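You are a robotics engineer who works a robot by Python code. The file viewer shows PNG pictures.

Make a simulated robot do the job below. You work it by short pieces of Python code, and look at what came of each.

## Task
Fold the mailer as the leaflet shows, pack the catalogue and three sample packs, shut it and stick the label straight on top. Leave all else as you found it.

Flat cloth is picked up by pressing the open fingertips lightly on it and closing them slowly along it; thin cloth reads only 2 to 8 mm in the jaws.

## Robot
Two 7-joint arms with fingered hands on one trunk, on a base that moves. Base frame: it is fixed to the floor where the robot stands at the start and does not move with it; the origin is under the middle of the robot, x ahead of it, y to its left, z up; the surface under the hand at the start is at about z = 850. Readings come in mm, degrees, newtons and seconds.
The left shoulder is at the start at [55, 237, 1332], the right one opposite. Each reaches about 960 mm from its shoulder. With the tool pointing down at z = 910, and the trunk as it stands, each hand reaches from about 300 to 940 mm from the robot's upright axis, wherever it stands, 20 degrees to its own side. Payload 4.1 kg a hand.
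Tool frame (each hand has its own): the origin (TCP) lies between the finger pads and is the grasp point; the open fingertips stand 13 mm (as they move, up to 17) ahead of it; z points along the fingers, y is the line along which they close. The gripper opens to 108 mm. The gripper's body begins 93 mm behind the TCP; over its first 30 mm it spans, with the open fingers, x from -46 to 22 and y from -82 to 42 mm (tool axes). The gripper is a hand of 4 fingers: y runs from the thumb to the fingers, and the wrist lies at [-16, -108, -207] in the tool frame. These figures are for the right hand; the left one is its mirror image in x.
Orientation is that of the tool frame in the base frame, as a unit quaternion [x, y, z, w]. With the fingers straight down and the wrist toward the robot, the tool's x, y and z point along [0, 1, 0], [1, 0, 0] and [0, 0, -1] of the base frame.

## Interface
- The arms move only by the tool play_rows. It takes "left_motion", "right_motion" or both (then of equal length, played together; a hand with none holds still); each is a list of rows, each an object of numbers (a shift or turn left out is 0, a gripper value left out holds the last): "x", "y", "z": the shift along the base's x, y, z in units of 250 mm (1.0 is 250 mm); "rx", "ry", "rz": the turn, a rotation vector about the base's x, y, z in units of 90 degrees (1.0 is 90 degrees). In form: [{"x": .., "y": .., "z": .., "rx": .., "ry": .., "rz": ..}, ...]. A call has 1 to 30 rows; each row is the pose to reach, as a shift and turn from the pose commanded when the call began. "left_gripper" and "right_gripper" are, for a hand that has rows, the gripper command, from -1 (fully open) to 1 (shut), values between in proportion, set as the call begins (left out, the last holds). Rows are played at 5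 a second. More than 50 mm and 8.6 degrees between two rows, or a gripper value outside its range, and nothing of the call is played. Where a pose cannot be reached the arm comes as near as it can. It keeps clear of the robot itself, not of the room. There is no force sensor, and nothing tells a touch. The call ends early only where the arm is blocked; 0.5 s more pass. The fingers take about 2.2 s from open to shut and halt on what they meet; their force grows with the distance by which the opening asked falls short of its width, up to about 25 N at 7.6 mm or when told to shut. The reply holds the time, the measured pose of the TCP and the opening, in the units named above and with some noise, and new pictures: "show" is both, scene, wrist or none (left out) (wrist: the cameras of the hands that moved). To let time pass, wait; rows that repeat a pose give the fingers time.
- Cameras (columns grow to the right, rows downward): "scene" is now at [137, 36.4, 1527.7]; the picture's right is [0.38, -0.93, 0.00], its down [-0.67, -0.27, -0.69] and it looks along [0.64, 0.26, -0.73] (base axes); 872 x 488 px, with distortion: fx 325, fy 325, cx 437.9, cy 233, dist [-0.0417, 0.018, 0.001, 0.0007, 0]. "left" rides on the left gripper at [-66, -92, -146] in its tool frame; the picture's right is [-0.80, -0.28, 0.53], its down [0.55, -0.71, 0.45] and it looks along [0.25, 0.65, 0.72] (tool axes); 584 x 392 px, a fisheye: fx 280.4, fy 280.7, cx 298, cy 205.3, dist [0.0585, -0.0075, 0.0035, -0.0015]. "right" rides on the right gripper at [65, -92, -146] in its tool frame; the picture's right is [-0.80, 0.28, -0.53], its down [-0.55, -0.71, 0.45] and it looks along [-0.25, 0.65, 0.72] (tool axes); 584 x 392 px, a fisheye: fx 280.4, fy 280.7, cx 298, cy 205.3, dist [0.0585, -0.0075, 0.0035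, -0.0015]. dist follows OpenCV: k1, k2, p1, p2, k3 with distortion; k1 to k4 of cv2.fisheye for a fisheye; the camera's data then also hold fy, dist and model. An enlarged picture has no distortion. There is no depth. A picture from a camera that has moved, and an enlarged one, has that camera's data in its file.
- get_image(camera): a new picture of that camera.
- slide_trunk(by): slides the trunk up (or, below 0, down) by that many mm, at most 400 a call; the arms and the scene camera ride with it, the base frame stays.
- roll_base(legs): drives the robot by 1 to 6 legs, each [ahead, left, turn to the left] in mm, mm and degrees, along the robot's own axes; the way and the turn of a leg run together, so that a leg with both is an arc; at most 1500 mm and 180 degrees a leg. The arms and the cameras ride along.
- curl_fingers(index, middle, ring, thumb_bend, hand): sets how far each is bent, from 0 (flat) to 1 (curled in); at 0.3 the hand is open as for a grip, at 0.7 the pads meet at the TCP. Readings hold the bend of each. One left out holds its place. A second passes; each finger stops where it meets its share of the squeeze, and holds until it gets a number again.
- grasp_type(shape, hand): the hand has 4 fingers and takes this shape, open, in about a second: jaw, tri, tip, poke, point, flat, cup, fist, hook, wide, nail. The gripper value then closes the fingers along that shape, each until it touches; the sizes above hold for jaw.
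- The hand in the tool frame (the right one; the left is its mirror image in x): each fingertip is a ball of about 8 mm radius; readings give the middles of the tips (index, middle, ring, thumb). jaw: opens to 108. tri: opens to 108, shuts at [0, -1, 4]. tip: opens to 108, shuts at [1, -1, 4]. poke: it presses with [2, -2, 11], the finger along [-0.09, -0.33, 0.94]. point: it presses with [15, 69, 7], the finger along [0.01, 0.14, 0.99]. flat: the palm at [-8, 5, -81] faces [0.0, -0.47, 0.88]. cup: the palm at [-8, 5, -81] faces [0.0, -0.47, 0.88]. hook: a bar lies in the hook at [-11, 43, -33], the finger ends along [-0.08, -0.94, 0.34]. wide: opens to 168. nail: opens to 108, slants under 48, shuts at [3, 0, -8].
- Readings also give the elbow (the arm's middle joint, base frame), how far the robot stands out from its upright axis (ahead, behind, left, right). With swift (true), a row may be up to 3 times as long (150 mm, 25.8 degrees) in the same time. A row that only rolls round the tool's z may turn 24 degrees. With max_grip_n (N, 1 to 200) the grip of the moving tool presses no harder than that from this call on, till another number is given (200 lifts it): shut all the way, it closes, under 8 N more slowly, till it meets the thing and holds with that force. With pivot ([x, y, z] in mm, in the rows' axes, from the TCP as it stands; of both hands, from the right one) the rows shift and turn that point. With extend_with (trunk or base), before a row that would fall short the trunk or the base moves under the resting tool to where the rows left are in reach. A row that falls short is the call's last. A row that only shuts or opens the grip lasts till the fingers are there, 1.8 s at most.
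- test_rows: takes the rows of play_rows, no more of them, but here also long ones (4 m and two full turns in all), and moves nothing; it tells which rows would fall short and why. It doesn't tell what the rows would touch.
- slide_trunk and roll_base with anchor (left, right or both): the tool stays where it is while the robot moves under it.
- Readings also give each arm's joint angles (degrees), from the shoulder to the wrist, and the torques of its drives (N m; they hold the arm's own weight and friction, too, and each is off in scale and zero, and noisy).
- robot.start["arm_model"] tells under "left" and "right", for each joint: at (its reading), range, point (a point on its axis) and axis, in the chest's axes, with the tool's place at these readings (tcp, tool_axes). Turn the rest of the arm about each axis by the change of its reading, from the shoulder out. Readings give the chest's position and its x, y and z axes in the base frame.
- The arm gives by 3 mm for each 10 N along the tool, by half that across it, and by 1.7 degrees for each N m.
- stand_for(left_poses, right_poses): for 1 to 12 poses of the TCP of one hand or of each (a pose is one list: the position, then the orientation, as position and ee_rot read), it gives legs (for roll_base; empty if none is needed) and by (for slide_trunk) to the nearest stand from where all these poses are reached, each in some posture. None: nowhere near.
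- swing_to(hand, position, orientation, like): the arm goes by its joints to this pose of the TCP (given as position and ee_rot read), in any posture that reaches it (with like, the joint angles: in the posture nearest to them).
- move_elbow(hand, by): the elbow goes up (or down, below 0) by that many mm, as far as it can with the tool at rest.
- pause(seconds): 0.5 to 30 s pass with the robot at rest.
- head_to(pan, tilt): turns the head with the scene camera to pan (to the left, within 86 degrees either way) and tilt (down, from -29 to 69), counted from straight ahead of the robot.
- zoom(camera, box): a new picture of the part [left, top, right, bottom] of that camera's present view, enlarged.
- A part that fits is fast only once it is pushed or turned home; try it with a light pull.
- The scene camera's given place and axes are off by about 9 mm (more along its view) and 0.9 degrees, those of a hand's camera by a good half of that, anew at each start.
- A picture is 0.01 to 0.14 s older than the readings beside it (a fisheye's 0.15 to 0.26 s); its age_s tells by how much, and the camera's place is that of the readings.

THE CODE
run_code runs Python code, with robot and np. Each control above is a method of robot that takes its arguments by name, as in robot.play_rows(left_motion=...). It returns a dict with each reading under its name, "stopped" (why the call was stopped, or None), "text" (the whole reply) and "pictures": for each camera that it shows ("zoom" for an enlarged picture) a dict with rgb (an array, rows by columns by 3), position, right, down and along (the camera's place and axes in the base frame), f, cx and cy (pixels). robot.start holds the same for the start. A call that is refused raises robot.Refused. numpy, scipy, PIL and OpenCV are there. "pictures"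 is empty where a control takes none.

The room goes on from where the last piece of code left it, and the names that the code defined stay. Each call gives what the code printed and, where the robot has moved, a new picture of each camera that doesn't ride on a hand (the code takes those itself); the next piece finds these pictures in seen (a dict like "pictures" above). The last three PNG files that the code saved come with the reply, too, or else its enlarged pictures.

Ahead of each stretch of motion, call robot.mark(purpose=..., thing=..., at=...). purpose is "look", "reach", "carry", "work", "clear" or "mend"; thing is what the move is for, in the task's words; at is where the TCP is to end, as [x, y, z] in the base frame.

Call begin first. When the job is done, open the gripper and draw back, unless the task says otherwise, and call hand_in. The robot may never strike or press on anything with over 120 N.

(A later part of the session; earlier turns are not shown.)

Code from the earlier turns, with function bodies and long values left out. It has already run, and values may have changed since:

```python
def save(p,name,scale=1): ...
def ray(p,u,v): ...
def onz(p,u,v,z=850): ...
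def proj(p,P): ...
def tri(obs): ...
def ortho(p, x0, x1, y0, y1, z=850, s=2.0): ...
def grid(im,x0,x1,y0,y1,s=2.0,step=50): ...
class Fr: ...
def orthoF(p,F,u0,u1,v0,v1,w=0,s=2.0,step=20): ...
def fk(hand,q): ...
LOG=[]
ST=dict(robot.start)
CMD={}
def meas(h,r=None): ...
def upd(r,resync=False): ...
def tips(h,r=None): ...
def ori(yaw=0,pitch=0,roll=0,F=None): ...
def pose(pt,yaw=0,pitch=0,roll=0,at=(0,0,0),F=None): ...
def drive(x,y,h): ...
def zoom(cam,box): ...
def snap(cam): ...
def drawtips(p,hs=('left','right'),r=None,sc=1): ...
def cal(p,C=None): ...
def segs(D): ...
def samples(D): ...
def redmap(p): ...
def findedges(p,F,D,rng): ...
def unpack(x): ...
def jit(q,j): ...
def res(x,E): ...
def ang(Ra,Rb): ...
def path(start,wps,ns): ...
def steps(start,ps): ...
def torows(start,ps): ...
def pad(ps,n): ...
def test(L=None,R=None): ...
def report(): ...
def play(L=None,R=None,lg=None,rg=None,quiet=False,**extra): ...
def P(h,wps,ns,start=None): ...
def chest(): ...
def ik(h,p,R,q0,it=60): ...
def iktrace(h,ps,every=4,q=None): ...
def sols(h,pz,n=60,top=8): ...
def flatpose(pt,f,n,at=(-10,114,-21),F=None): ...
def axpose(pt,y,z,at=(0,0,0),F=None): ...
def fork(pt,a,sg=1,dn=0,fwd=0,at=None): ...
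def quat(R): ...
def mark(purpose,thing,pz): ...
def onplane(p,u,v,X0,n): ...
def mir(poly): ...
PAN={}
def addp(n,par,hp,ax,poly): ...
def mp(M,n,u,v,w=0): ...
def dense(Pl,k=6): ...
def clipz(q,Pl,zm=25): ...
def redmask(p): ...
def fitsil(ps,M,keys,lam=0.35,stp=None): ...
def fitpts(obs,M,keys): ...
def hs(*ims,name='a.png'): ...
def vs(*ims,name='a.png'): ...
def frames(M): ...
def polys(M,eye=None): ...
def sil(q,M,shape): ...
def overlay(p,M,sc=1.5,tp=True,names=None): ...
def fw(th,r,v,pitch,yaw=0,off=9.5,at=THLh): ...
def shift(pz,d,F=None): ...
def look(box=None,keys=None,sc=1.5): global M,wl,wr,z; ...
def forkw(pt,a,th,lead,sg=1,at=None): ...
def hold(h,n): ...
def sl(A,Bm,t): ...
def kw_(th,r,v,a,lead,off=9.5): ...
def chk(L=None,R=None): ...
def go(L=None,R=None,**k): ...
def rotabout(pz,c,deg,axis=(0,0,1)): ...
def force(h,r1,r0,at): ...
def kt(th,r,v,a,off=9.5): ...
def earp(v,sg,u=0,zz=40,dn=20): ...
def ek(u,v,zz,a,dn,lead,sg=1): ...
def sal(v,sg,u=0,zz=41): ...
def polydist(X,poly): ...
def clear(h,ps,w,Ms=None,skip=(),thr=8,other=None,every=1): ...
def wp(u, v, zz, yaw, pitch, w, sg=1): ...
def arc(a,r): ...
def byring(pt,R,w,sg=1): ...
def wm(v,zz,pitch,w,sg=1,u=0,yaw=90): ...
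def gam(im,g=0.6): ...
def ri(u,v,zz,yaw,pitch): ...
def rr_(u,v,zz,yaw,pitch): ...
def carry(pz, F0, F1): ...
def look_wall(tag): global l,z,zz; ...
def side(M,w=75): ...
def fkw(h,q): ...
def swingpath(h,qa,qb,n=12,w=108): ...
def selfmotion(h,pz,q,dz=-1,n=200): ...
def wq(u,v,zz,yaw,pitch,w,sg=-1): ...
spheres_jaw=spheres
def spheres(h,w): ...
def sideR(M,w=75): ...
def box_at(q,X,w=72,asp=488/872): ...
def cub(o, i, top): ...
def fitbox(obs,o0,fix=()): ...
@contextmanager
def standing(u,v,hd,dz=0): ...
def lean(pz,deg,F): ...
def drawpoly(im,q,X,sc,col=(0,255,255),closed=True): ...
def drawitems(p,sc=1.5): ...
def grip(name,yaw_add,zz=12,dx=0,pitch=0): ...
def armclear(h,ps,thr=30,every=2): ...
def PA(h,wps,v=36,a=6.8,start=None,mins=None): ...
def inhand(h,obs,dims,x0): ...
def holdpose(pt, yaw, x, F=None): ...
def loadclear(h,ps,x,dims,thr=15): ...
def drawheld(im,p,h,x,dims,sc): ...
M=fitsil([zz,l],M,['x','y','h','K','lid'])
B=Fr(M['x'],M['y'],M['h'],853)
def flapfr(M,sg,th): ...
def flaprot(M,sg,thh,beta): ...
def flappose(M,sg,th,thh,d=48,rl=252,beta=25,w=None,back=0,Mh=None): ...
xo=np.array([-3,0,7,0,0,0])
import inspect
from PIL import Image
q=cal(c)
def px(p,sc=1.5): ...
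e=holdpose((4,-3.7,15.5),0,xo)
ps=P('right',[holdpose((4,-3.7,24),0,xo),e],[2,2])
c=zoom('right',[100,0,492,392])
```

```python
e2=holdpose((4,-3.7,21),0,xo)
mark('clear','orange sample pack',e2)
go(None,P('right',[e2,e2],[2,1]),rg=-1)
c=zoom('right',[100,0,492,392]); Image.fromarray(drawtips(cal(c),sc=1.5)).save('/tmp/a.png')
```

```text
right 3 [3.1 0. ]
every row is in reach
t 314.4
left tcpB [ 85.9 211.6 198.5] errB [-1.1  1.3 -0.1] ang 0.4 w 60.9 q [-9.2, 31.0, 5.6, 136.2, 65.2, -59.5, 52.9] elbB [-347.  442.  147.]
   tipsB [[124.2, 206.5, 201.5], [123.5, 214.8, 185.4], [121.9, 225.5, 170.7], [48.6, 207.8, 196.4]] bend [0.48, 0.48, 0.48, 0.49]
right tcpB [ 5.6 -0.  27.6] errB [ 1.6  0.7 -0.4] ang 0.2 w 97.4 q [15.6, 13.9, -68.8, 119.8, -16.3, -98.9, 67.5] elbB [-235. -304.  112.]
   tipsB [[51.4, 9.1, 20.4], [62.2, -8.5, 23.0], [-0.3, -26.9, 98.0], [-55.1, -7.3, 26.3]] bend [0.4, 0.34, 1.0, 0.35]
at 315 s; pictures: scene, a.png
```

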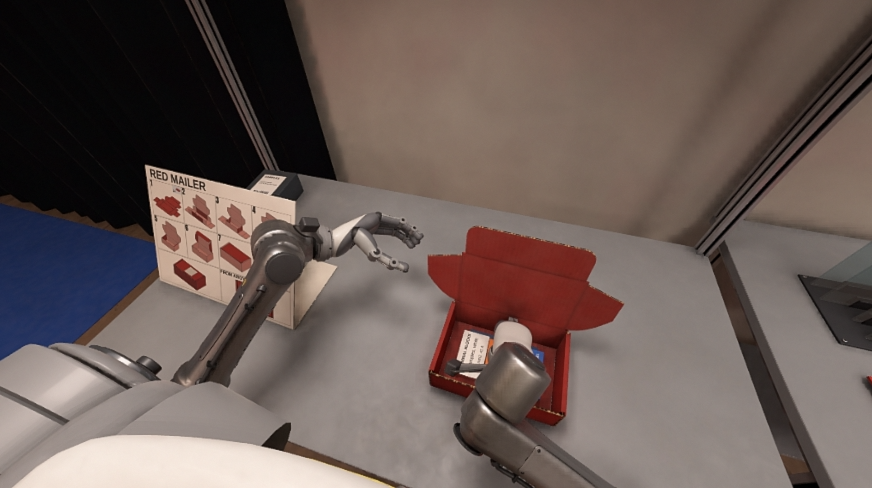

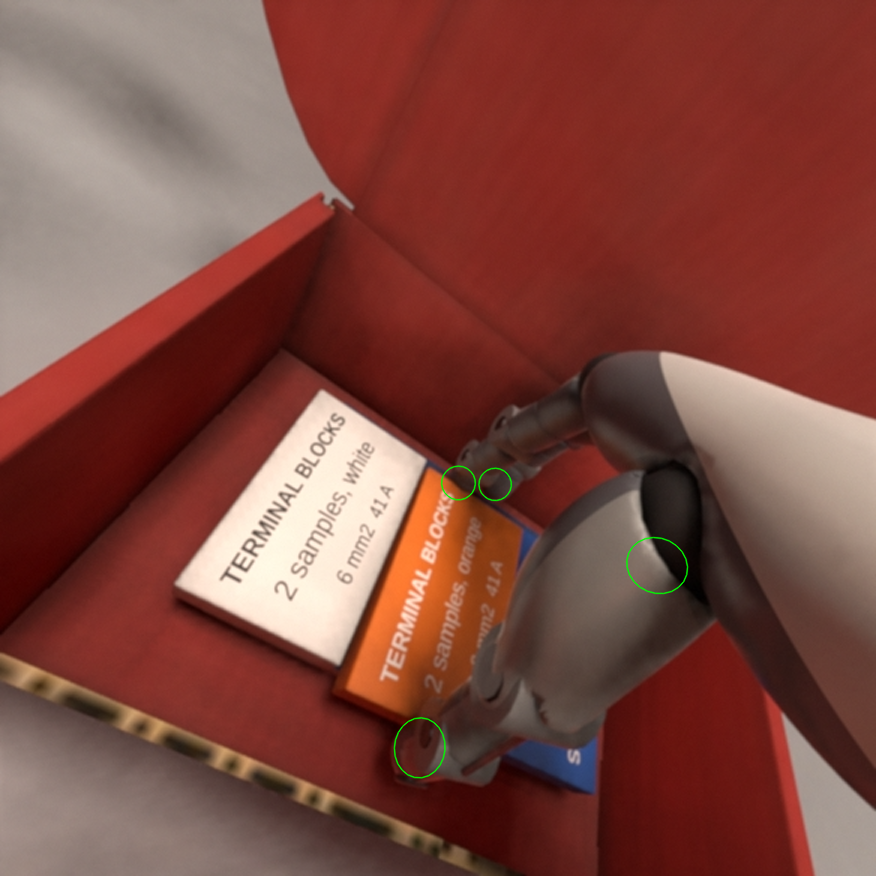

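```python
for kw,r in LOG[-3:]:
    print({k:v for k,v in kw.items() if 'motion' not in k}); print(r['text']); print('---')
for kw,r in LOG[-22:]:
    print({k:v for k,v in kw.items() if 'motion' not in k},[k for k in kw if 'motion' in k],r['t'],r['left_gripper_width'],r['right_gripper_width'],r['right_bend'])
```

```text
{}
t: 307.8
left_position: [564.4, 192.8, 1051.4]
left_ee_rot: [0.508, 0.673, -0.352, 0.406]
left_gripper_width: 60.9
left_shape: wide
left_bend: [0.48, 0.48, 0.48, 0.49]
left_fingertips: [[-8.1, 37.6, 4.8], [10.0, 38.4, 4.1], [27.9, 38.5, 0.6], [3.5, -37.3, 2.9]]
left_joint angles: [-9.2, 31.0, 5.6, 136.1, 65.2, -59.4, 52.9]
left_joint torques: [6.71, 8.79, 7.18, 6.52, -0.42, 1.01, -0.23]
left_elbow: [101.1, 347.2, 1000.1]
right_position: [519.2, -30.4, 880.0]
right_ee_rot: [0.644, 0.765, 0.004, 0.005]
right_gripper_width: 98.8
right_shape: tri
right_bend: [0.34, 0.38, 1.0, 0.33]
right_fingertips: [[10.0, 52.1, 5.6], [-9.4, 50.6, 4.1], [-27.1, -5.7, -70.3], [-6.3, -55.5, 2.4]]
right_joint angles: [15.5, 14.2, -69.2, 119.4, -16.8, -98.1, 67.9]
right_joint torques: [8.99, -1.16, 4.81, 3.79, 0.79, -0.86, 0.1]
right_elbow: [332.8, -368.9, 967.6]
right joints allow a turn about the tool's z of: [40.0, -350.0]
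trunk travel left (down, up): [-833.0, 107.0]
robot x, y, heading: [109.2, -92.4, 6.2]
stands out: [552.0, 289.0, 517.0, 370.0]
chest position: [113.2, -90.5, 1325.8]
chest axes: [[0.9937, 0.1119, -0.0012], [-0.1119, 0.9937, -0.0013], [0.0011, 0.0014, 1.0]]
head pan, tilt: [22.1, 46.4]
---
{'right_gripper': -1}
t: 313.4
left_position: [564.8, 192.8, 1051.4]
left_ee_rot: [0.508, 0.673, -0.352, 0.406]
left_gripper_width: 60.9
left_shape: wide
left_bend: [0.48, 0.48, 0.48, 0.49]
left_fingertips: [[-8.1, 37.6, 4.8], [10.0, 38.4, 4.1], [27.9, 38.5, 0.6], [3.5, -37.3, 2.9]]
left_joint angles: [-9.2, 31.0, 5.6, 136.2, 65.2, -59.5, 52.9]
left_joint torques: [6.25, 9.06, 7.05, 6.66, -0.52, 1.02, -0.23]
left_elbow: [99.8, 348.0, 999.6]
right_position: [520.6, -30.1, 875.6]
right_ee_rot: [0.645, 0.764, 0.001, 0.003]
right_gripper_width: 97.4
right_shape: tri
right_bend: [0.4, 0.34, 1.0, 0.35]
right_fingertips: [[9.1, 45.8, 7.3], [-8.5, 56.6, 4.8], [-27.1, -5.7, -70.3], [-7.2, -60.7, 1.2]]
right_joint angles: [15.4, 14.2, -69.1, 119.1, -16.6, -97.9, 68.0]
right_joint torques: [13.39, -2.94, 5.71, 6.83, -1.45, 0.1, 0.24]
right_elbow: [332.5, -372.0, 964.2]
right joints allow a turn about the tool's z of: [40.0, -350.0]
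trunk travel left (down, up): [-833.0, 107.0]
robot x, y, heading: [109.2, -92.4, 6.2]
stands out: [552.0, 289.0, 517.0, 371.0]
chest position: [113.5, -91.2, 1325.7]
chest axes: [[0.9937, 0.1119, -0.002], [-0.1119, 0.9937, -0.0012], [0.0018, 0.0014, 1.0]]
head pan, tilt: [22.1, 46.4]
---
{'right_gripper': -1}
t: 314.4
left_position: [564.8, 192.8, 1051.5]
left_ee_rot: [0.508, 0.673, -0.352, 0.406]
left_gripper_width: 60.9
left_shape: wide
left_bend: [0.48, 0.48, 0.48, 0.49]
left_fingertips: [[-8.1, 37.6, 4.8], [10.0, 38.4, 4.1], [27.9, 38.5, 0.6], [3.5, -37.3, 2.9]]
left_joint angles: [-9.2, 31.0, 5.6, 136.2, 65.2, -59.5, 52.9]
left_joint torques: [6.27, 8.67, 7.1, 6.58, -0.53, 1.01, -0.26]
left_elbow: [99.8, 348.0, 999.6]
right_position: [520.9, -29.3, 880.6]
right_ee_rot: [0.645, 0.764, 0.0, 0.002]
right_gripper_width: 97.4
right_shape: tri
right_bend: [0.4, 0.34, 1.0, 0.35]
right_fingertips: [[9.1, 45.8, 7.3], [-8.5, 56.6, 4.8], [-27.1, -5.7, -70.3], [-7.2, -60.7, 1.2]]
right_joint angles: [15.6, 13.9, -68.8, 119.8, -16.3, -98.9, 67.5]
right_joint torques: [14.72, -4.22, 6.89, 7.53, -1.73, 0.23, 0.2]
right_elbow: [334.1, -369.0, 964.9]
right joints allow a turn about the tool's z of: [40.0, -350.0]
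trunk travel left (down, up): [-833.0, 107.0]
robot x, y, heading: [109.2, -92.4, 6.2]
stands out: [552.0, 289.0, 517.0, 369.0]
chest position: [113.6, -91.1, 1325.7]
chest axes: [[0.9937, 0.1119, -0.002], [-0.1119, 0.9937, -0.0012], [0.0019, 0.0014, 1.0]]
head pan, tilt: [22.1, 46.4]
---
{'max_grip_n': 200, 'right_gripper': -0.40740740740740744} ['left_motion', 'right_motion'] 250.4 101.7 74.3 [0.42, 0.42, 0.95, 0.43]
{} ['left_motion'] 256.6 104.8 74.3 [0.42, 0.42, 0.95, 0.43]
{'left_gripper': -0.4761904761904763} ['left_motion', 'right_motion'] 262.5 123.1 74.3 [0.42, 0.42, 0.95, 0.43]
{} ['left_motion', 'right_motion'] 264.3 123.1 74.0 [0.42, 0.42, 0.95, 0.43]
{'max_grip_n': 14, 'left_gripper': 1, 'right_gripper': 1} ['left_motion', 'right_motion'] 266.8 102.0 48.8 [0.53, 0.53, 1.0, 0.53]
{'left_gripper': -0.33333333333333326} ['left_motion'] 269.1 111.2 48.7 [0.53, 0.53, 1.0, 0.53]
{'max_grip_n': 16, 'left_gripper': 1} ['left_motion'] 270.2 103.6 48.7 [0.53, 0.53, 1.0, 0.53]
{} ['left_motion'] 271.5 101.1 48.8 [0.53, 0.53, 1.0, 0.52]
{} ['left_motion', 'right_motion'] 273.5 99.4 48.8 [0.53, 0.53, 1.0, 0.53]
{} ['left_motion', 'right_motion'] 279.6 98.8 48.5 [0.53, 0.53, 1.0, 0.53]
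{} ['left_motion'] 280.9 97.5 48.5 [0.53, 0.53, 1.0, 0.53]
{'max_grip_n': 200, 'left_gripper': -0.33333333333333326} ['left_motion'] 282.8 112.2 48.5 [0.53, 0.53, 1.0, 0.53]
{} ['left_motion', 'right_motion'] 288.6 112.8 48.4 [0.53, 0.53, 1.0, 0.53]
{'left_gripper': 0.19047619047619047, 'right_gripper': -0.11111111111111116} ['left_motion', 'right_motion'] 289.9 65.3 61.9 [0.49, 0.48, 1.0, 0.46]
{'max_grip_n': 12, 'left_gripper': 1} ['left_motion', 'right_motion'] 291.2 50.9 61.7 [0.48, 0.48, 0.96, 0.46]
{'right_gripper': -1} ['left_motion', 'right_motion'] 297.1 50.0 105.6 [0.3, 0.3, 0.95, 0.3]
{} ['left_motion', 'right_motion'] 298.2 51.0 105.6 [0.3, 0.3, 0.95, 0.3]
{'max_grip_n': 12, 'left_gripper': 0.2857142857142857, 'right_gripper': 1} ['left_motion', 'right_motion'] 300.3 62.4 99.5 [0.34, 0.37, 1.0, 0.32]
{} ['left_motion', 'right_motion'] 306.5 60.9 97.6 [0.34, 0.38, 1.0, 0.34]
{} ['right_motion'] 307.8 60.9 98.8 [0.34, 0.38, 1.0, 0.33]
{'right_gripper': -1} ['right_motion'] 313.4 60.9 97.4 [0.4, 0.34, 1.0, 0.35]
{'right_gripper': -1} ['right_motion'] 314.4 60.9 97.4 [0.4, 0.34, 1.0, 0.35]
at 315 s; pictures: none, as the robot has not moved
```

```python
e3=holdpose((3,-4.2,18.5),0,xo)
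mark('mend','orange sample pack',e3)
go(None,P('right',[e3,e3],[1,2]),rg=-0.97,max_grip_n=200)
c=zoom('right',[100,0,492,392]); Image.fromarray(drawtips(cal(c),sc=1.5)).save('/tmp/a.png')
```

```text
right 3 [2.7 0. ]
every row is in reach
t 315.7
left tcpB [ 85.9 211.6 198.5] errB [-1.1  1.3 -0.1] ang 0.4 w 60.9 q [-9.2, 31.0, 5.6, 136.2, 65.2, -59.5, 52.9] elbB [-347.  442.  147.]
   tipsB [[124.2, 206.5, 201.5], [123.5, 214.8, 185.4], [121.9, 225.5, 170.7], [48.6, 207.8, 196.4]] bend [0.48, 0.48, 0.48, 0.49]
right tcpB [ 2.4 -1.3 24.2] errB [-0.6 -0.1 -1.3] ang 0.4 w 99.8 q [15.3, 14.1, -69.0, 119.6, -16.5, -98.5, 67.6] elbB [-237. -303.  110.]
   tipsB [[47.4, 8.2, 17.1], [57.5, -9.8, 19.3], [-3.4, -28.0, 94.6], [-58.3, -8.4, 22.0]] bend [0.4, 0.35, 1.0, 0.33]
at 316 s; pictures: scene, a.png
```

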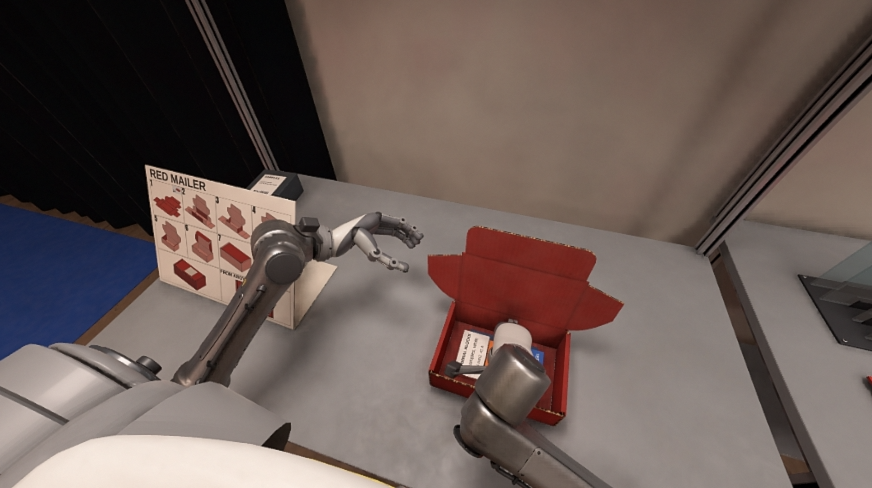

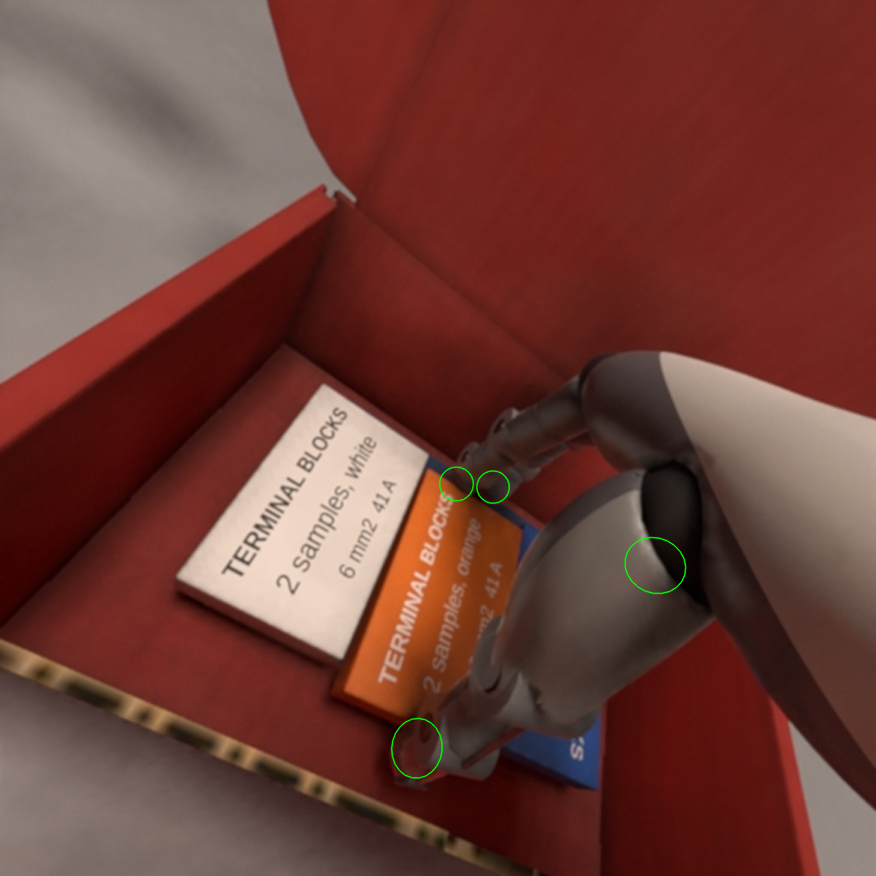

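```python
r0=LOG[-5][1]; print(r0['t'])
for kw,r in LOG[-4:]:
    print(r['t'],force('right',r,r0,(0,0,0)),r['right_fingertips'])
for w in (98,108): clear('right',[meas('right')],w,thr=12)
r=upd(robot.pause(seconds=0.5)) if False else None
zs=zoom('scene',box_at(cal(snap('scene')),mp(M,'base',10,0,60),200))
Image.fromarray(overlay(zs,M,1.5)).save('/tmp/b.png')
l=snap('left'); Image.fromarray(drawtips(cal(l),sc=2)).save('/tmp/c.png')
c=zoom('right',[230,120,400,290]); Image.fromarray(drawtips(cal(c),sc=1.5)).save('/tmp/a.png')
```

```text
306.5
307.8 (array([ 4.1,  1. , 11.5]), array([-5.4,  2.5, -1.5, -3.3,  2.5, -1.2, -0.2]), array([-0. , -0.2,  1.3,  0.5,  0.3, -0. ,  0. ])) [[10.0, 52.1, 5.6], [-9.4, 50.6, 4.1], [-27.1, -5.7, -70.3], [-6.3, -55.5, 2.4]]
313.4 (array([1.2, 0.4, 1. ]), array([-1. ,  0.7, -0.6, -0.3,  0.3, -0.2, -0. ]), array([-0.2,  0.4, -0.1,  0. , -0. ,  0. ,  0. ])) [[9.1, 45.8, 7.3], [-8.5, 56.6, 4.8], [-27.1, -5.7, -70.3], [-7.2, -60.7, 1.2]]
314.4 (array([ 0.5,  0.4, -1.1]), array([ 0.4, -0.6,  0.6,  0.4, -0. , -0.1, -0.1]), array([ 0.2, -0.5,  0.5,  0.1,  0.1,  0. , -0.1])) [[9.1, 45.8, 7.3], [-8.5, 56.6, 4.8], [-27.1, -5.7, -70.3], [-7.2, -60.7, 1.2]]
315.7 (array([ 1.6,  0.8, -2.2]), array([-1. ,  0.4,  0.1,  1. , -0.2, -0.1, -0. ]), array([-1. ,  0.6,  0.2,  0.2, -0. ,  0.1,  0. ])) [[9.5, 45.0, 7.1], [-8.5, 55.1, 5.1], [-27.1, -5.7, -70.3], [-7.0, -60.7, 2.1]]
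   right K 0:midT+10
   right F 0:thT+8
   right K 0:midT+5
at 319 s; pictures: b.png, c.png, a.png
```

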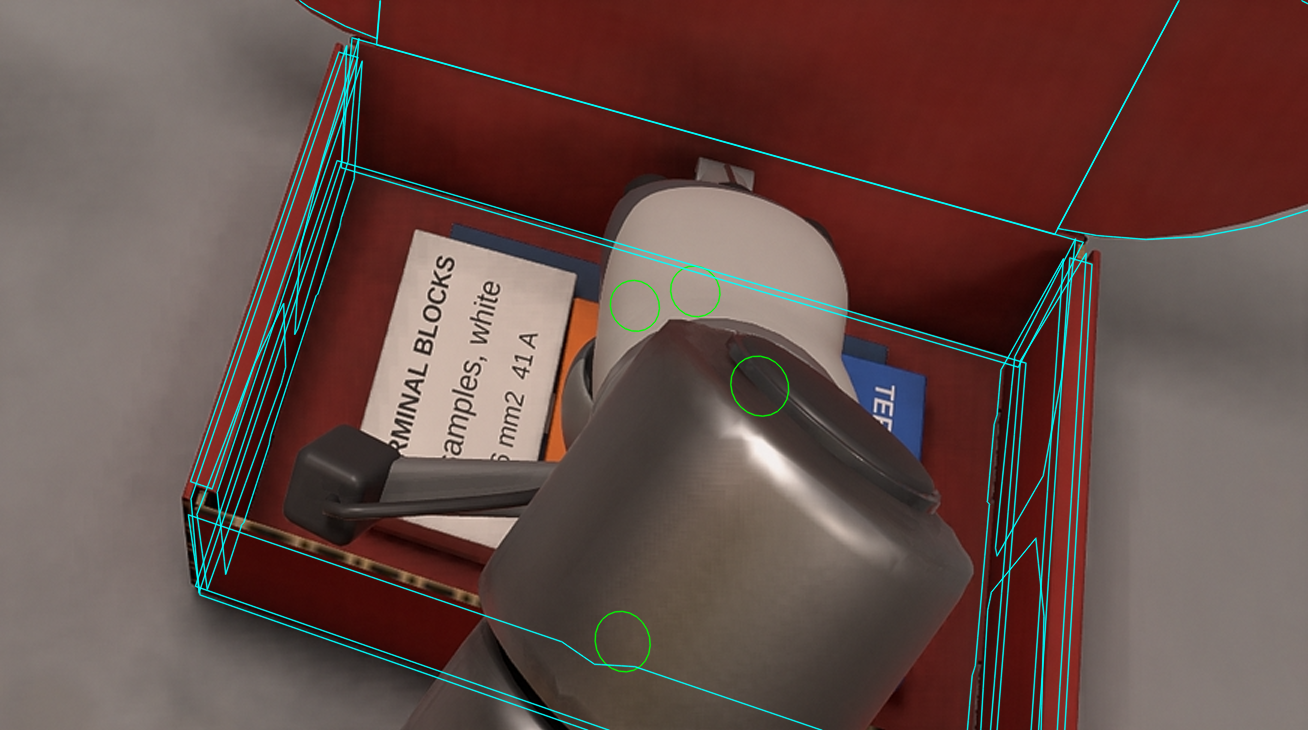

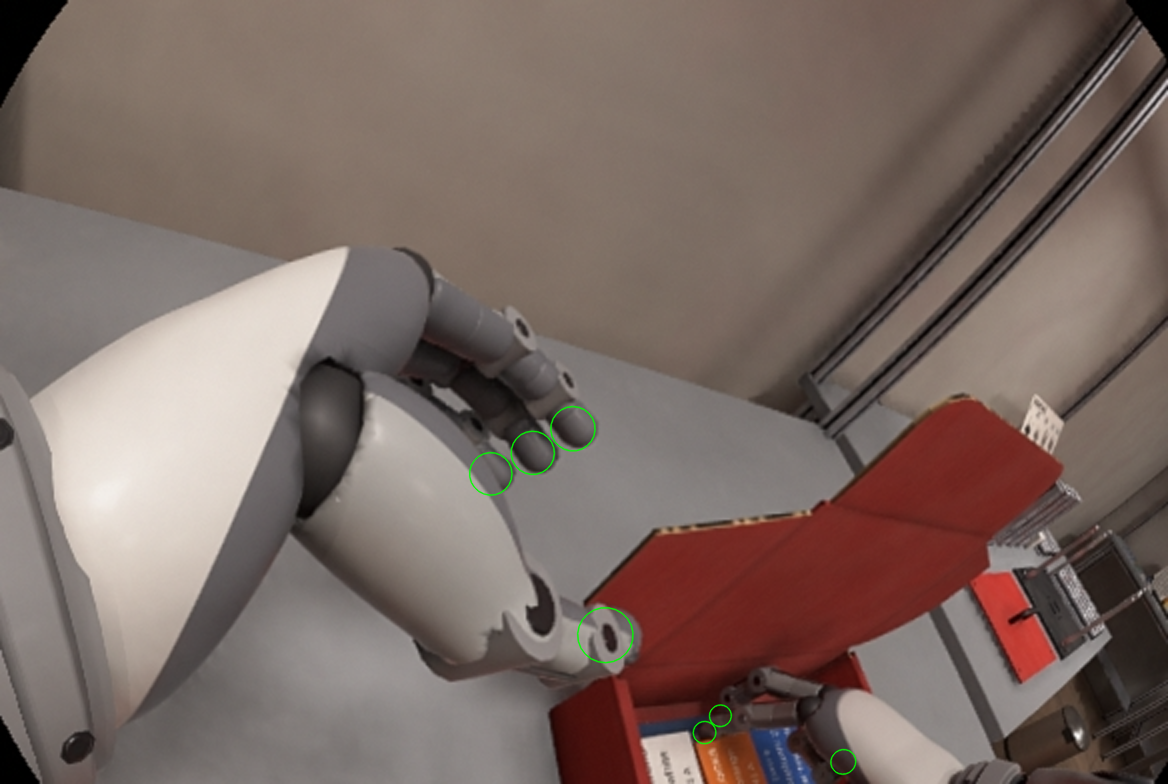

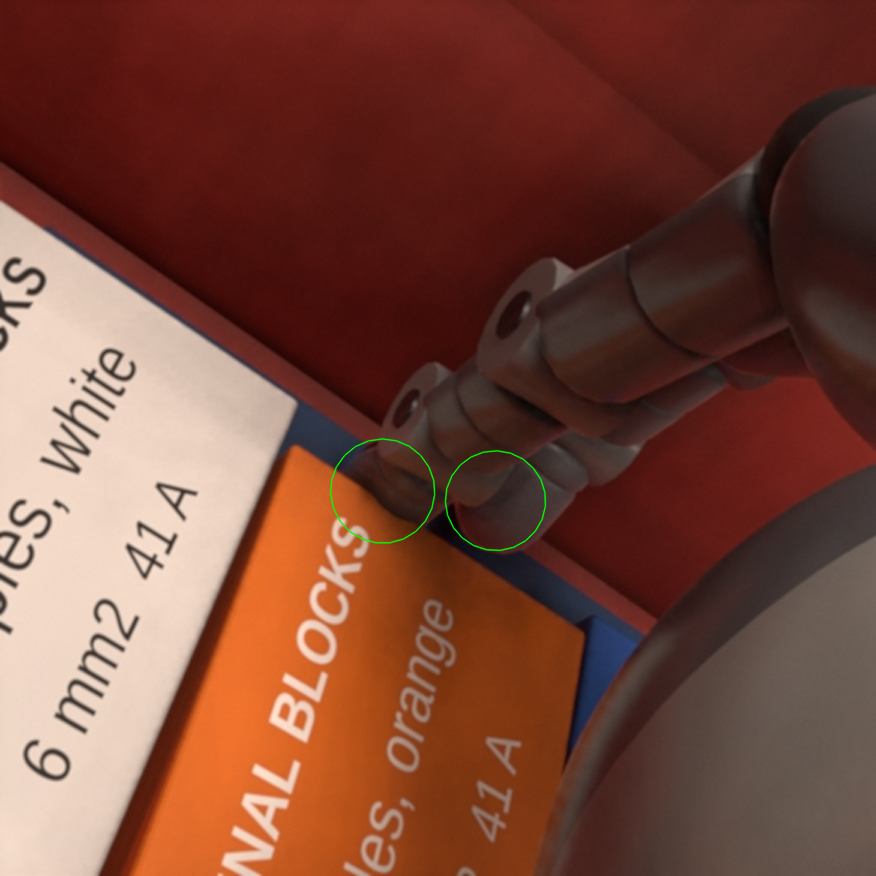

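```python
r=robot.get_image(camera='right'); print({k:v for k,v in r.items() if k not in('pictures','text')})
```

```text
{'stopped': None, 'taken': ''}
at 321 s; pictures: none, as the robot has not moved
```

```python
r=upd(robot.curl_fingers(index=0.3,middle=0.3,thumb_bend=0.28,hand='right')); print(r['t'],r['right_fingertips']); report()
c=zoom('right',[100,0,492,392]); Image.fromarray(drawtips(cal(c),sc=1.5)).save('/tmp/a.png')
```

```text
325.5 [[9.6, 49.1, 7.4], [-10.2, 61.3, 4.8], [-27.1, -5.7, -70.3], [-7.9, -67.7, 0.2]]
left tcpB [ 85.9 211.7 198.4] errB [-1.1  1.4 -0.2] ang 0.4 w 60.9 q [-9.2, 31.0, 5.6, 136.2, 65.2, -59.5, 52.9] elbB [-347.  442.  147.]
   tipsB [[124.2, 206.6, 201.4], [123.5, 214.9, 185.3], [121.9, 225.6, 170.6], [48.6, 207.9, 196.3]] bend [0.48, 0.48, 0.48, 0.49]
right tcpB [ 1.2 -1.6 25.4] errB [-1.8 -0.4 -0.1] ang 0.4 w 102.5 q [15.2, 14.1, -69.0, 119.9, -16.6, -98.6, 67.6] elbB [-240. -306.  112.]
   tipsB [[50.3, 8.0, 18.1], [62.5, -11.8, 20.8], [-4.6, -28.3, 95.8], [-66.5, -9.6, 25.1]] bend [0.36, 0.3, 1.0, 0.34]
at 325 s; pictures: scene, a.png
```

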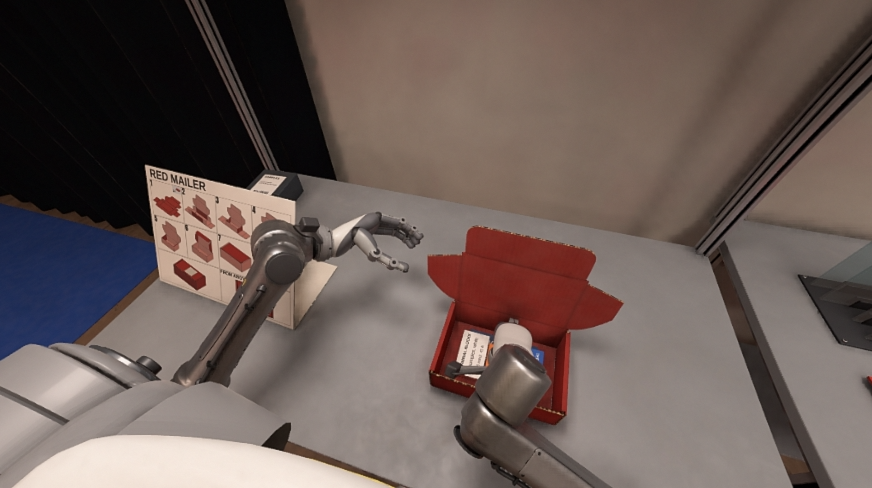

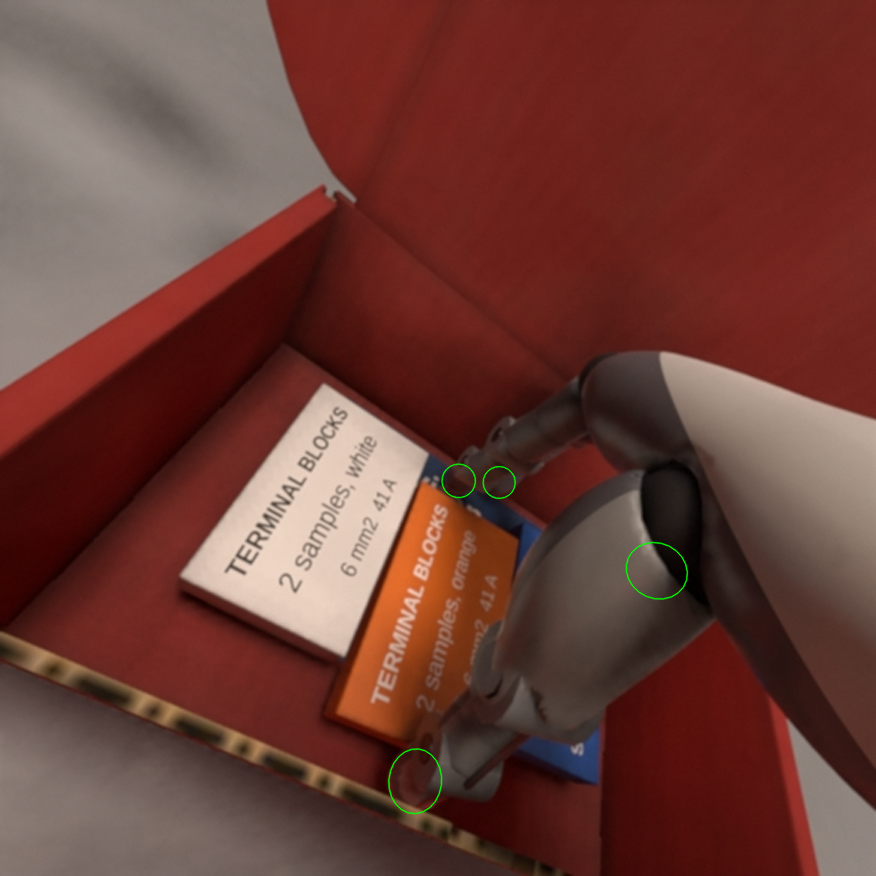

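```python
p0,R0=CMD['right']
e=(p0+B.R@np.array([-4,0,95.]),R0)
mark('clear','orange sample pack',e)
ps=P('right',[(p0+B.R@np.array([0.5,0,22.]),R0),e],[3,3])
clear('right',ps,112,thr=6)
go(None,ps)
c=zoom('right',[100,0,492,392]); Image.fromarray(drawtips(cal(c),sc=1.5)).save('/tmp/a.png')
```

```text
right K 0:idxT+3 1:idxT+3 2:idxT+4
right 6 [30.8  0. ]
every row is in reach
t 327.0
left tcpB [ 86.  211.8 198.4] errB [-1.1  1.5 -0.2] ang 0.4 w 60.9 q [-9.2, 31.0, 5.6, 136.2, 65.2, -59.4, 52.9] elbB [-347.  442.  147.]
   tipsB [[124.3, 206.7, 201.4], [123.5, 215.0, 185.3], [121.9, 225.7, 170.6], [48.6, 208.0, 196.3]] bend [0.48, 0.48, 0.48, 0.49]
right tcpB [  0.   -2.1 118.4] errB [ 1.  -0.9 -2.1] ang 0.2 w 115.2 q [20.7, 9.2, -65.4, 130.2, -13.8, -114.8, 62.3] elbB [-201. -270.  119.]
   tipsB [[59.7, 6.9, 114.6], [61.4, -11.3, 114.3], [-5.8, -29.0, 188.8], [-69.1, -9.9, 119.6]] bend [0.31, 0.3, 1.0, 0.34]
at 327 s; pictures: scene, a.png
```

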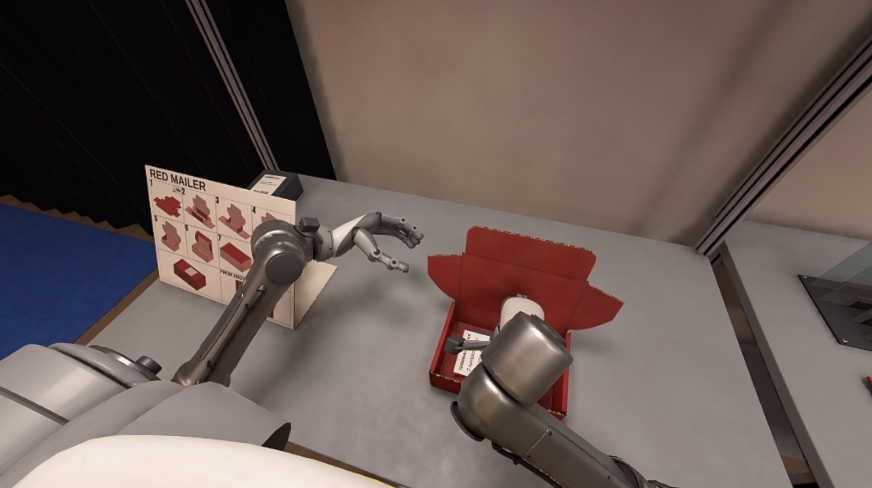

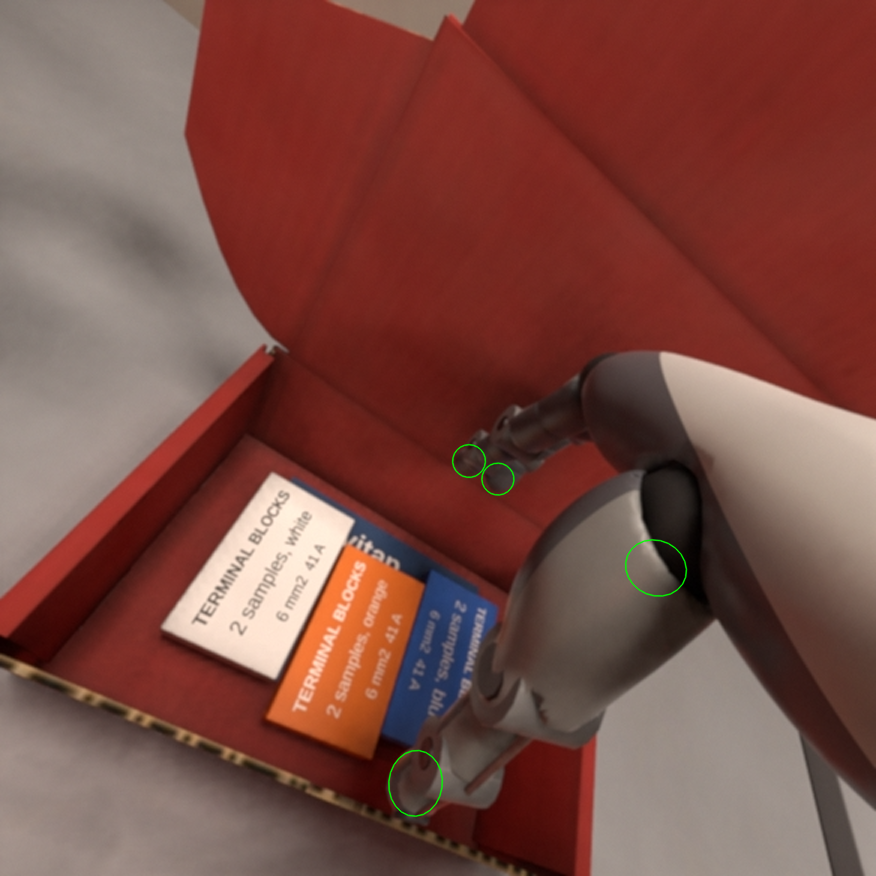

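```python
print(PAN['fL'],PAN['tuck'],PAN['lid'],PAN['iL'],PAN['F'],sep='\n')
q=cal(c)
for nm,pp in [('or near L',(267,712)),('or near R',(375,755)),('or far L',(347,545)),('or far R',(423,583)),('wh near L',(162,625)),('wh far L',(272,473))]:
    print(nm,B.inv(onz(q,*px(pp),872)).round(1))
```

```text
('lid', array([  0., 109.,   0.]), array([1., 0., 0.]), array([[156., 109.,   0.],
       [158., 120.,   0.],
       [163., 133.,   0.],
       [172., 146.,   0.],
       [185., 158.,   0.],
       [200., 168.,   0.],
       [218., 177.,   0.],
       [272., 177.,   0.],
       [296., 109.,   0.]]))
('lid', array([302.,   0.,   0.]), array([ 0., -1.,  0.]), array([[ 302. , -104.8,    0. ],
       [ 354. , -104.8,    0. ],
       [ 368. ,  -99. ,    0. ],
       [ 373.7,  -85. ,    0. ],
       [ 373.7,   85. ,    0. ],
       [ 368. ,   99. ,    0. ],
       [ 354. ,  104.8,    0. ],
       [ 302. ,  104.8,    0. ]]))
('K', array([152.5,   0. ,   0. ]), array([ 0., -1.,  0.]), array([[ 152.5, -109. ,    0. ],
       [ 302. , -109. ,    0. ],
       [ 302. ,  109. ,    0. ],
       [ 152.5,  109. ,    0. ]]))
('sL', array([  0., 204.,   0.]), array([1., 0., 0.]), array([[-73.5, 204. ,   0. ],
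       [-70.7, 278.8,   0. ],
       [-55. , 278.8,   0. ],
       [-53. , 282. ,   0. ],
       [-27. , 282. ,   0. ],
       [-25. , 278.8,   0. ],
       [ 25. , 278.8,   0. ],
       [ 27. , 282. ,   0. ],
       [ 53. , 282. ,   0. ],
       [ 55. , 278.8,   0. ],
       [ 70.7, 278.8,   0. ],
       [ 73.5, 204. ,   0. ]]))
('base', array([-76.5,   0. ,   0. ]), array([0., 1., 0.]), array([[ -76.5, -117.5,    0. ],
       [-153. , -117.5,    0. ],
       [-153. ,  -10. ,    0. ],
       [-143. ,    0. ,    0. ],
       [-153. ,   10. ,    0. ],
       [-153. ,  117.5,    0. ],
       [ -76.5,  117.5,    0. ]]))
or near L [-56.2  20.1  19. ]
or near R [-53.5 -38.8  19. ]
or far L [36.9 23.3 19. ]
or far R [ 41.3 -31.6  19. ]
wh near L [-43.1  81.   19. ]
wh far L [52.  82.9 19. ]
at 327 s; pictures: none, as the robot has not moved
```

```python
zs=zoom('scene',box_at(cal(snap('scene')),mp(M,'base',10,0,110),400)); la=snap('left')
Mn=fitsil([zs],M,['x','y','h','lid','tuck'])
def tuckpose(M,tau,pitch,d=50,v=0,yaw=0,w=None,back=0,off=0):
    R,t=frames(dict(M,tuck=tau))['tuck']; c=R@np.array([302+d,v,-1.5+off])+t
    Rt=ori(yaw,pitch,0,B)
    if w is None: return (c-Rt@np.array([0,0,4.+back]),Rt)
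    return (c-9.5*R[:,2]-Rt@np.array([0,w/2+8,4.+back]),Rt)
pre=tuckpose(M,0,22,back=45); g=tuckpose(M,0,22)
print(B.inv(pre[0]),B.inv(g[0]))
app=PA('right',[pose((-5,-1,200),0,8),pose((20,0,310),0,18),pose((55,0,335),0,22),pre,g])
arc=P('right',[tuckpose(M,t,p) for t,p in((25,42),(50,58),(75,72),(102,85))],[4,4,4,4],start=g)
q=iktrace('right',app,3); iktrace('right',arc,2,q)
clear('right',app,60,thr=10)
Ms=[dict(M,tuck=t) for t in np.interp(np.arange(1,17),[0,4,8,12,16],[0,25,50,75,102])]
clear('right',arc,3,Ms=Ms,thr=6)
chk(None,app+arc)
```

```text
{'x': 517.8, 'y': -30.7, 'h': 10.3, 'lid': 1.9, 'tuck': 1.6} 0.2442
[ 7.65649444e+01 -1.77705747e-15  3.18771052e+02] [9.34222411e+01 1.97960269e-15 2.77047779e+02]
2 [  12.   -8.  -58.  133.  -36. -115.   35.] 0.0 elb [-257. -158.  110.] wr [-141.  -17.  390.]
5 [  20.  -23.  -50.  134.  -48. -115.   17.] 0.0 elb [-224.  -67.  153.] wr [-147.  -16.  473.]
8 [  26.  -18.  -44.  129.  -40. -110.   22.] 0.0 elb [-184.  -95.  156.] wr [-101.  -16.  470.]
10 [  21.  -13.  -46.  127.  -38. -103.   27.] 0.0 elb [-204. -126.  136.] wr [-85. -16. 428.]
1 [ 16.  -9. -52. 129. -44. -94.  32.] 0.0 elb [-231. -157.  117.] wr [-116.  -16.  397.]
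3 [ 11.  -2. -59. 128. -54. -82.  41.] 0.0 elb [-264. -199.  101.] wr [-148.  -16.  354.]
5 [  8.   3. -62. 126. -63. -73.  51.] 0.0 elb [-286. -234.   95.] wr [-168.  -16.  316.]
7 [  6.   8. -64. 123. -74. -68.  62.] 0.0 elb [-299. -266.   94.] wr [-181.  -16.  278.]
9 [  6.  12. -65. 119. -84. -65.  74.] 0.0 elb [-303. -293.   96.] wr [-188.  -16.  239.]
11 [  7.  15. -66. 114. -93. -65.  85.] 0.0 elb [-298. -313.  100.] wr [-190.  -16.  201.]
13 [   9.   18.  -67.  108. -103.  -69.   96.] 0.0 elb [-286. -328.  106.] wr [-184.  -16.  157.]
15 [  10.   18.  -68.  103. -108.  -72.  103.] 0.0 elb [-275. -333.  109.] wr [-177.  -16.  126.]
   right tuck 0:thT-2 1:thT-1 2:rngT-2 3:rngT-2 4:rngT-2 5:rngT-1 6:rngT-1 7:rngT-1 8:rngT-1 9:rngT+0 10:rngT+0 11:rngT+0 12:idxT+0 13:idxT-2 14:idxT-2 15:thT-1
right 27 [43.2  5.8]
right hand would fall short: row 3, 4, 5, 6, 7, 8, 9, 10 (row 3: the arm would meet the robot's body; short by 12.0 mm and 1.0 degrees; another posture of the arm reaches the last pose; with extend_with the robot looks for a place from which the rows are in reach)
at 327 s; pictures: scene, 646_zoom.png
```

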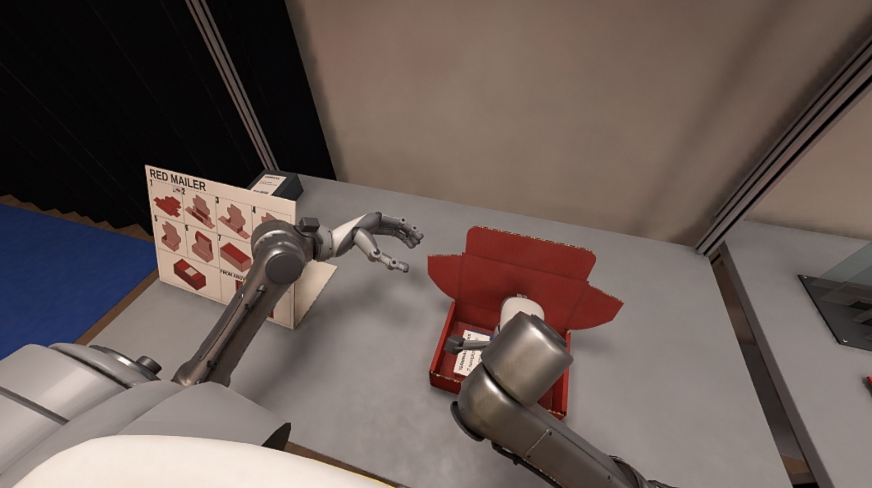

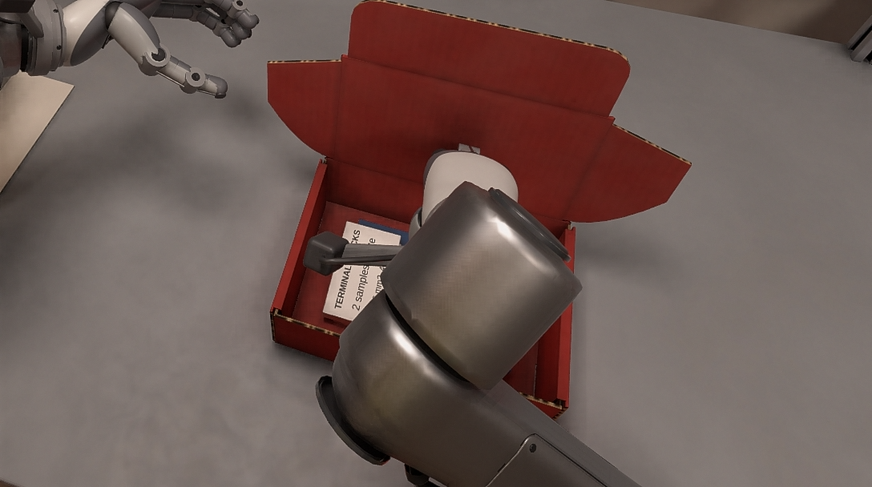

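```python
print(ST['right_shape'])
def tchk(L=None,R=None):
    kw={}; n=max(len(L or []),len(R or []))
    idx=list(range(n)) if n<=30 else sorted(set(np.linspace(0,n-1,30).round().astype(int)))
    for h,ps in(('left',L),('right',R)):
        if ps: ps=pad(ps,n); kw[h+'_motion']=torows(CMD[h],[ps[i] for i in idx])
    return robot.test_rows(**kw)['text'].split('\n')[0][:230]
for p0_,v,yaw in [(30,0,0),(35,0,0),(30,-20,0),(30,-40,0),(25,-40,0),(30,-20,10),(35,-20,10)]:
    pre=tuckpose(M,0,p0_+8,back=42,v=v,yaw=yaw); g=tuckpose(M,0,p0_,v=v,yaw=yaw)
    app=PA('right',[pose((0,v*.5,200),yaw*.5,25),pose((25,v,305),yaw,p0_+12),pre,g])
    arc=P('right',[tuckpose(M,t,p,v=v,yaw=yaw*(1-t/102)) for t,p in((25,p0_+16),(50,60),(75,72),(102,85))],[4,4,4,4],start=g)
    print(p0_,v,yaw,len(app),tchk(None,app+arc))
```

```text
fingers
30 0 0 11 every row is in reach
35 0 0 11 every row is in reach
30 -20 0 11 every row is in reach
30 -40 0 11 every row is in reach
25 -40 0 11 every row is in reach
30 -20 10 11 every row is in reach
35 -20 10 11 every row is in reach
at 327 s; pictures: scene
```

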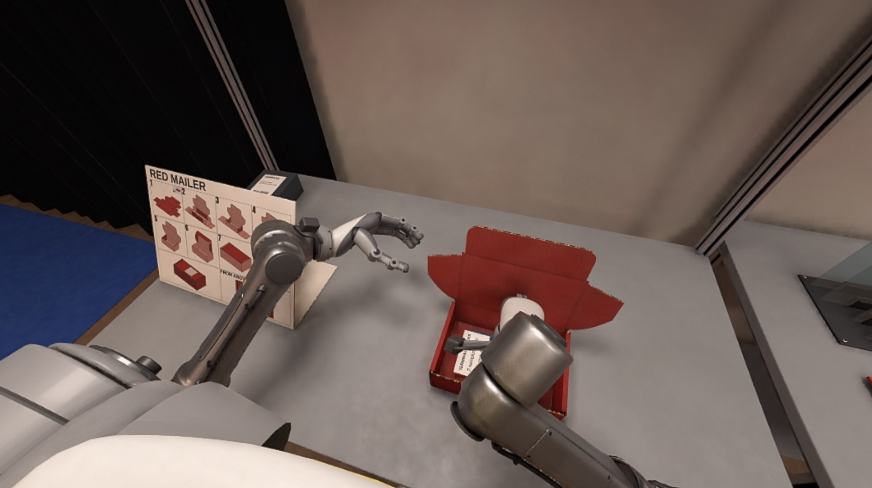

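```python
def spheres(h,w):
    nm,A=spheres_jaw(h,w)
    if ST[h+'_shape']=='tri' or ST[h+'_bend'][2]>.9 or TRI.get(h):
        sx=-1 if h=='right' else 1
        for n,v in (('rngT',(27,-7,-59)),('rngD',(28,-2,-42)),('rngP',(31,19,-39)),('rngp',(33,26,-60))):
            A[nm.index(n),:3]=(sx*v[0],v[1],v[2])
    return nm,A
TRI={}
pre=tuckpose(M,0,34,back=36); g=tuckpose(M,0,26)
app=PA('right',[pose((0,0,200),0,25),pose((28,0,298),0,40),pre])
ww=np.maximum(115-9*np.arange(1,len(app)+1),60)
clear('right',app,ww,thr=12); armclear('right',app); print(B.inv(pre[0]),B.inv(g[0]))
clear('right',P('right',[g],[3],start=pre),60,thr=12)
print(tchk(None,app+P('right',[g],[3],start=pre)))
```

```text
arm right  [  39.    9.  -66.  134.  -32. -115.   57.] 0.0
[7.25529513e+01 3.67729668e-15 3.06500546e+02] [9.31671829e+01 7.21581922e-17 2.76934220e+02]
every row is in reach
at 327 s; pictures: scene
```

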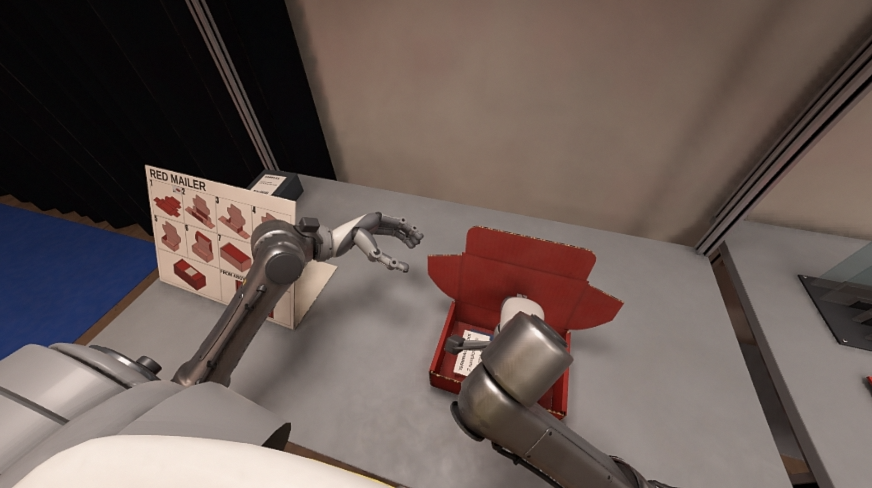

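```python
mark('reach','tuck flap of the mailer',g)
go(None,app,rg=1-2*60/108)
print(ST['right_shape'])
zs=zoom('scene',box_at(cal(snap('scene')),mp(M,'base',10,0,110),400)); la=snap('left'); ra=snap('right')
Image.fromarray(overlay(zs,M,1.5)).save('/tmp/a.png'); Image.fromarray(overlay(la,M,2)).save('/tmp/b.png'); Image.fromarray(overlay(ra,M,2)).save('/tmp/c.png')
```

```text
right 9 [41.4  7.3]
every row is in reach
t 329.3
left tcpB [ 85.9 211.7 198.4] errB [-1.1  1.4 -0.2] ang 0.4 w 60.9 q [-9.2, 31.0, 5.6, 136.5, 65.1, -59.6, 53.2] elbB [-344.  442.  146.]
   tipsB [[124.2, 206.6, 201.4], [123.5, 214.9, 185.3], [121.9, 225.6, 170.6], [48.6, 207.9, 196.3]] bend [0.48, 0.48, 0.48, 0.49]
right tcpB [ 7.120e+01 -1.000e-01  3.035e+02] errB [-1.4 -0.1 -3. ] ang 0.2 w 59.9 q [26.2, -1.7, -58.8, 133.3, -42.8, -104.5, 40.3] elbB [-172. -195.  133.]
   tipsB [[104.9, 9.1, 321.7], [105.1, -9.1, 321.1], [30.3, -26.9, 348.9], [41.7, -4.3, 279.4]] bend [0.47, 0.48, 0.95, 0.48]
tri
at 329 s; pictures: scene, a.png, b.png, c.png
```

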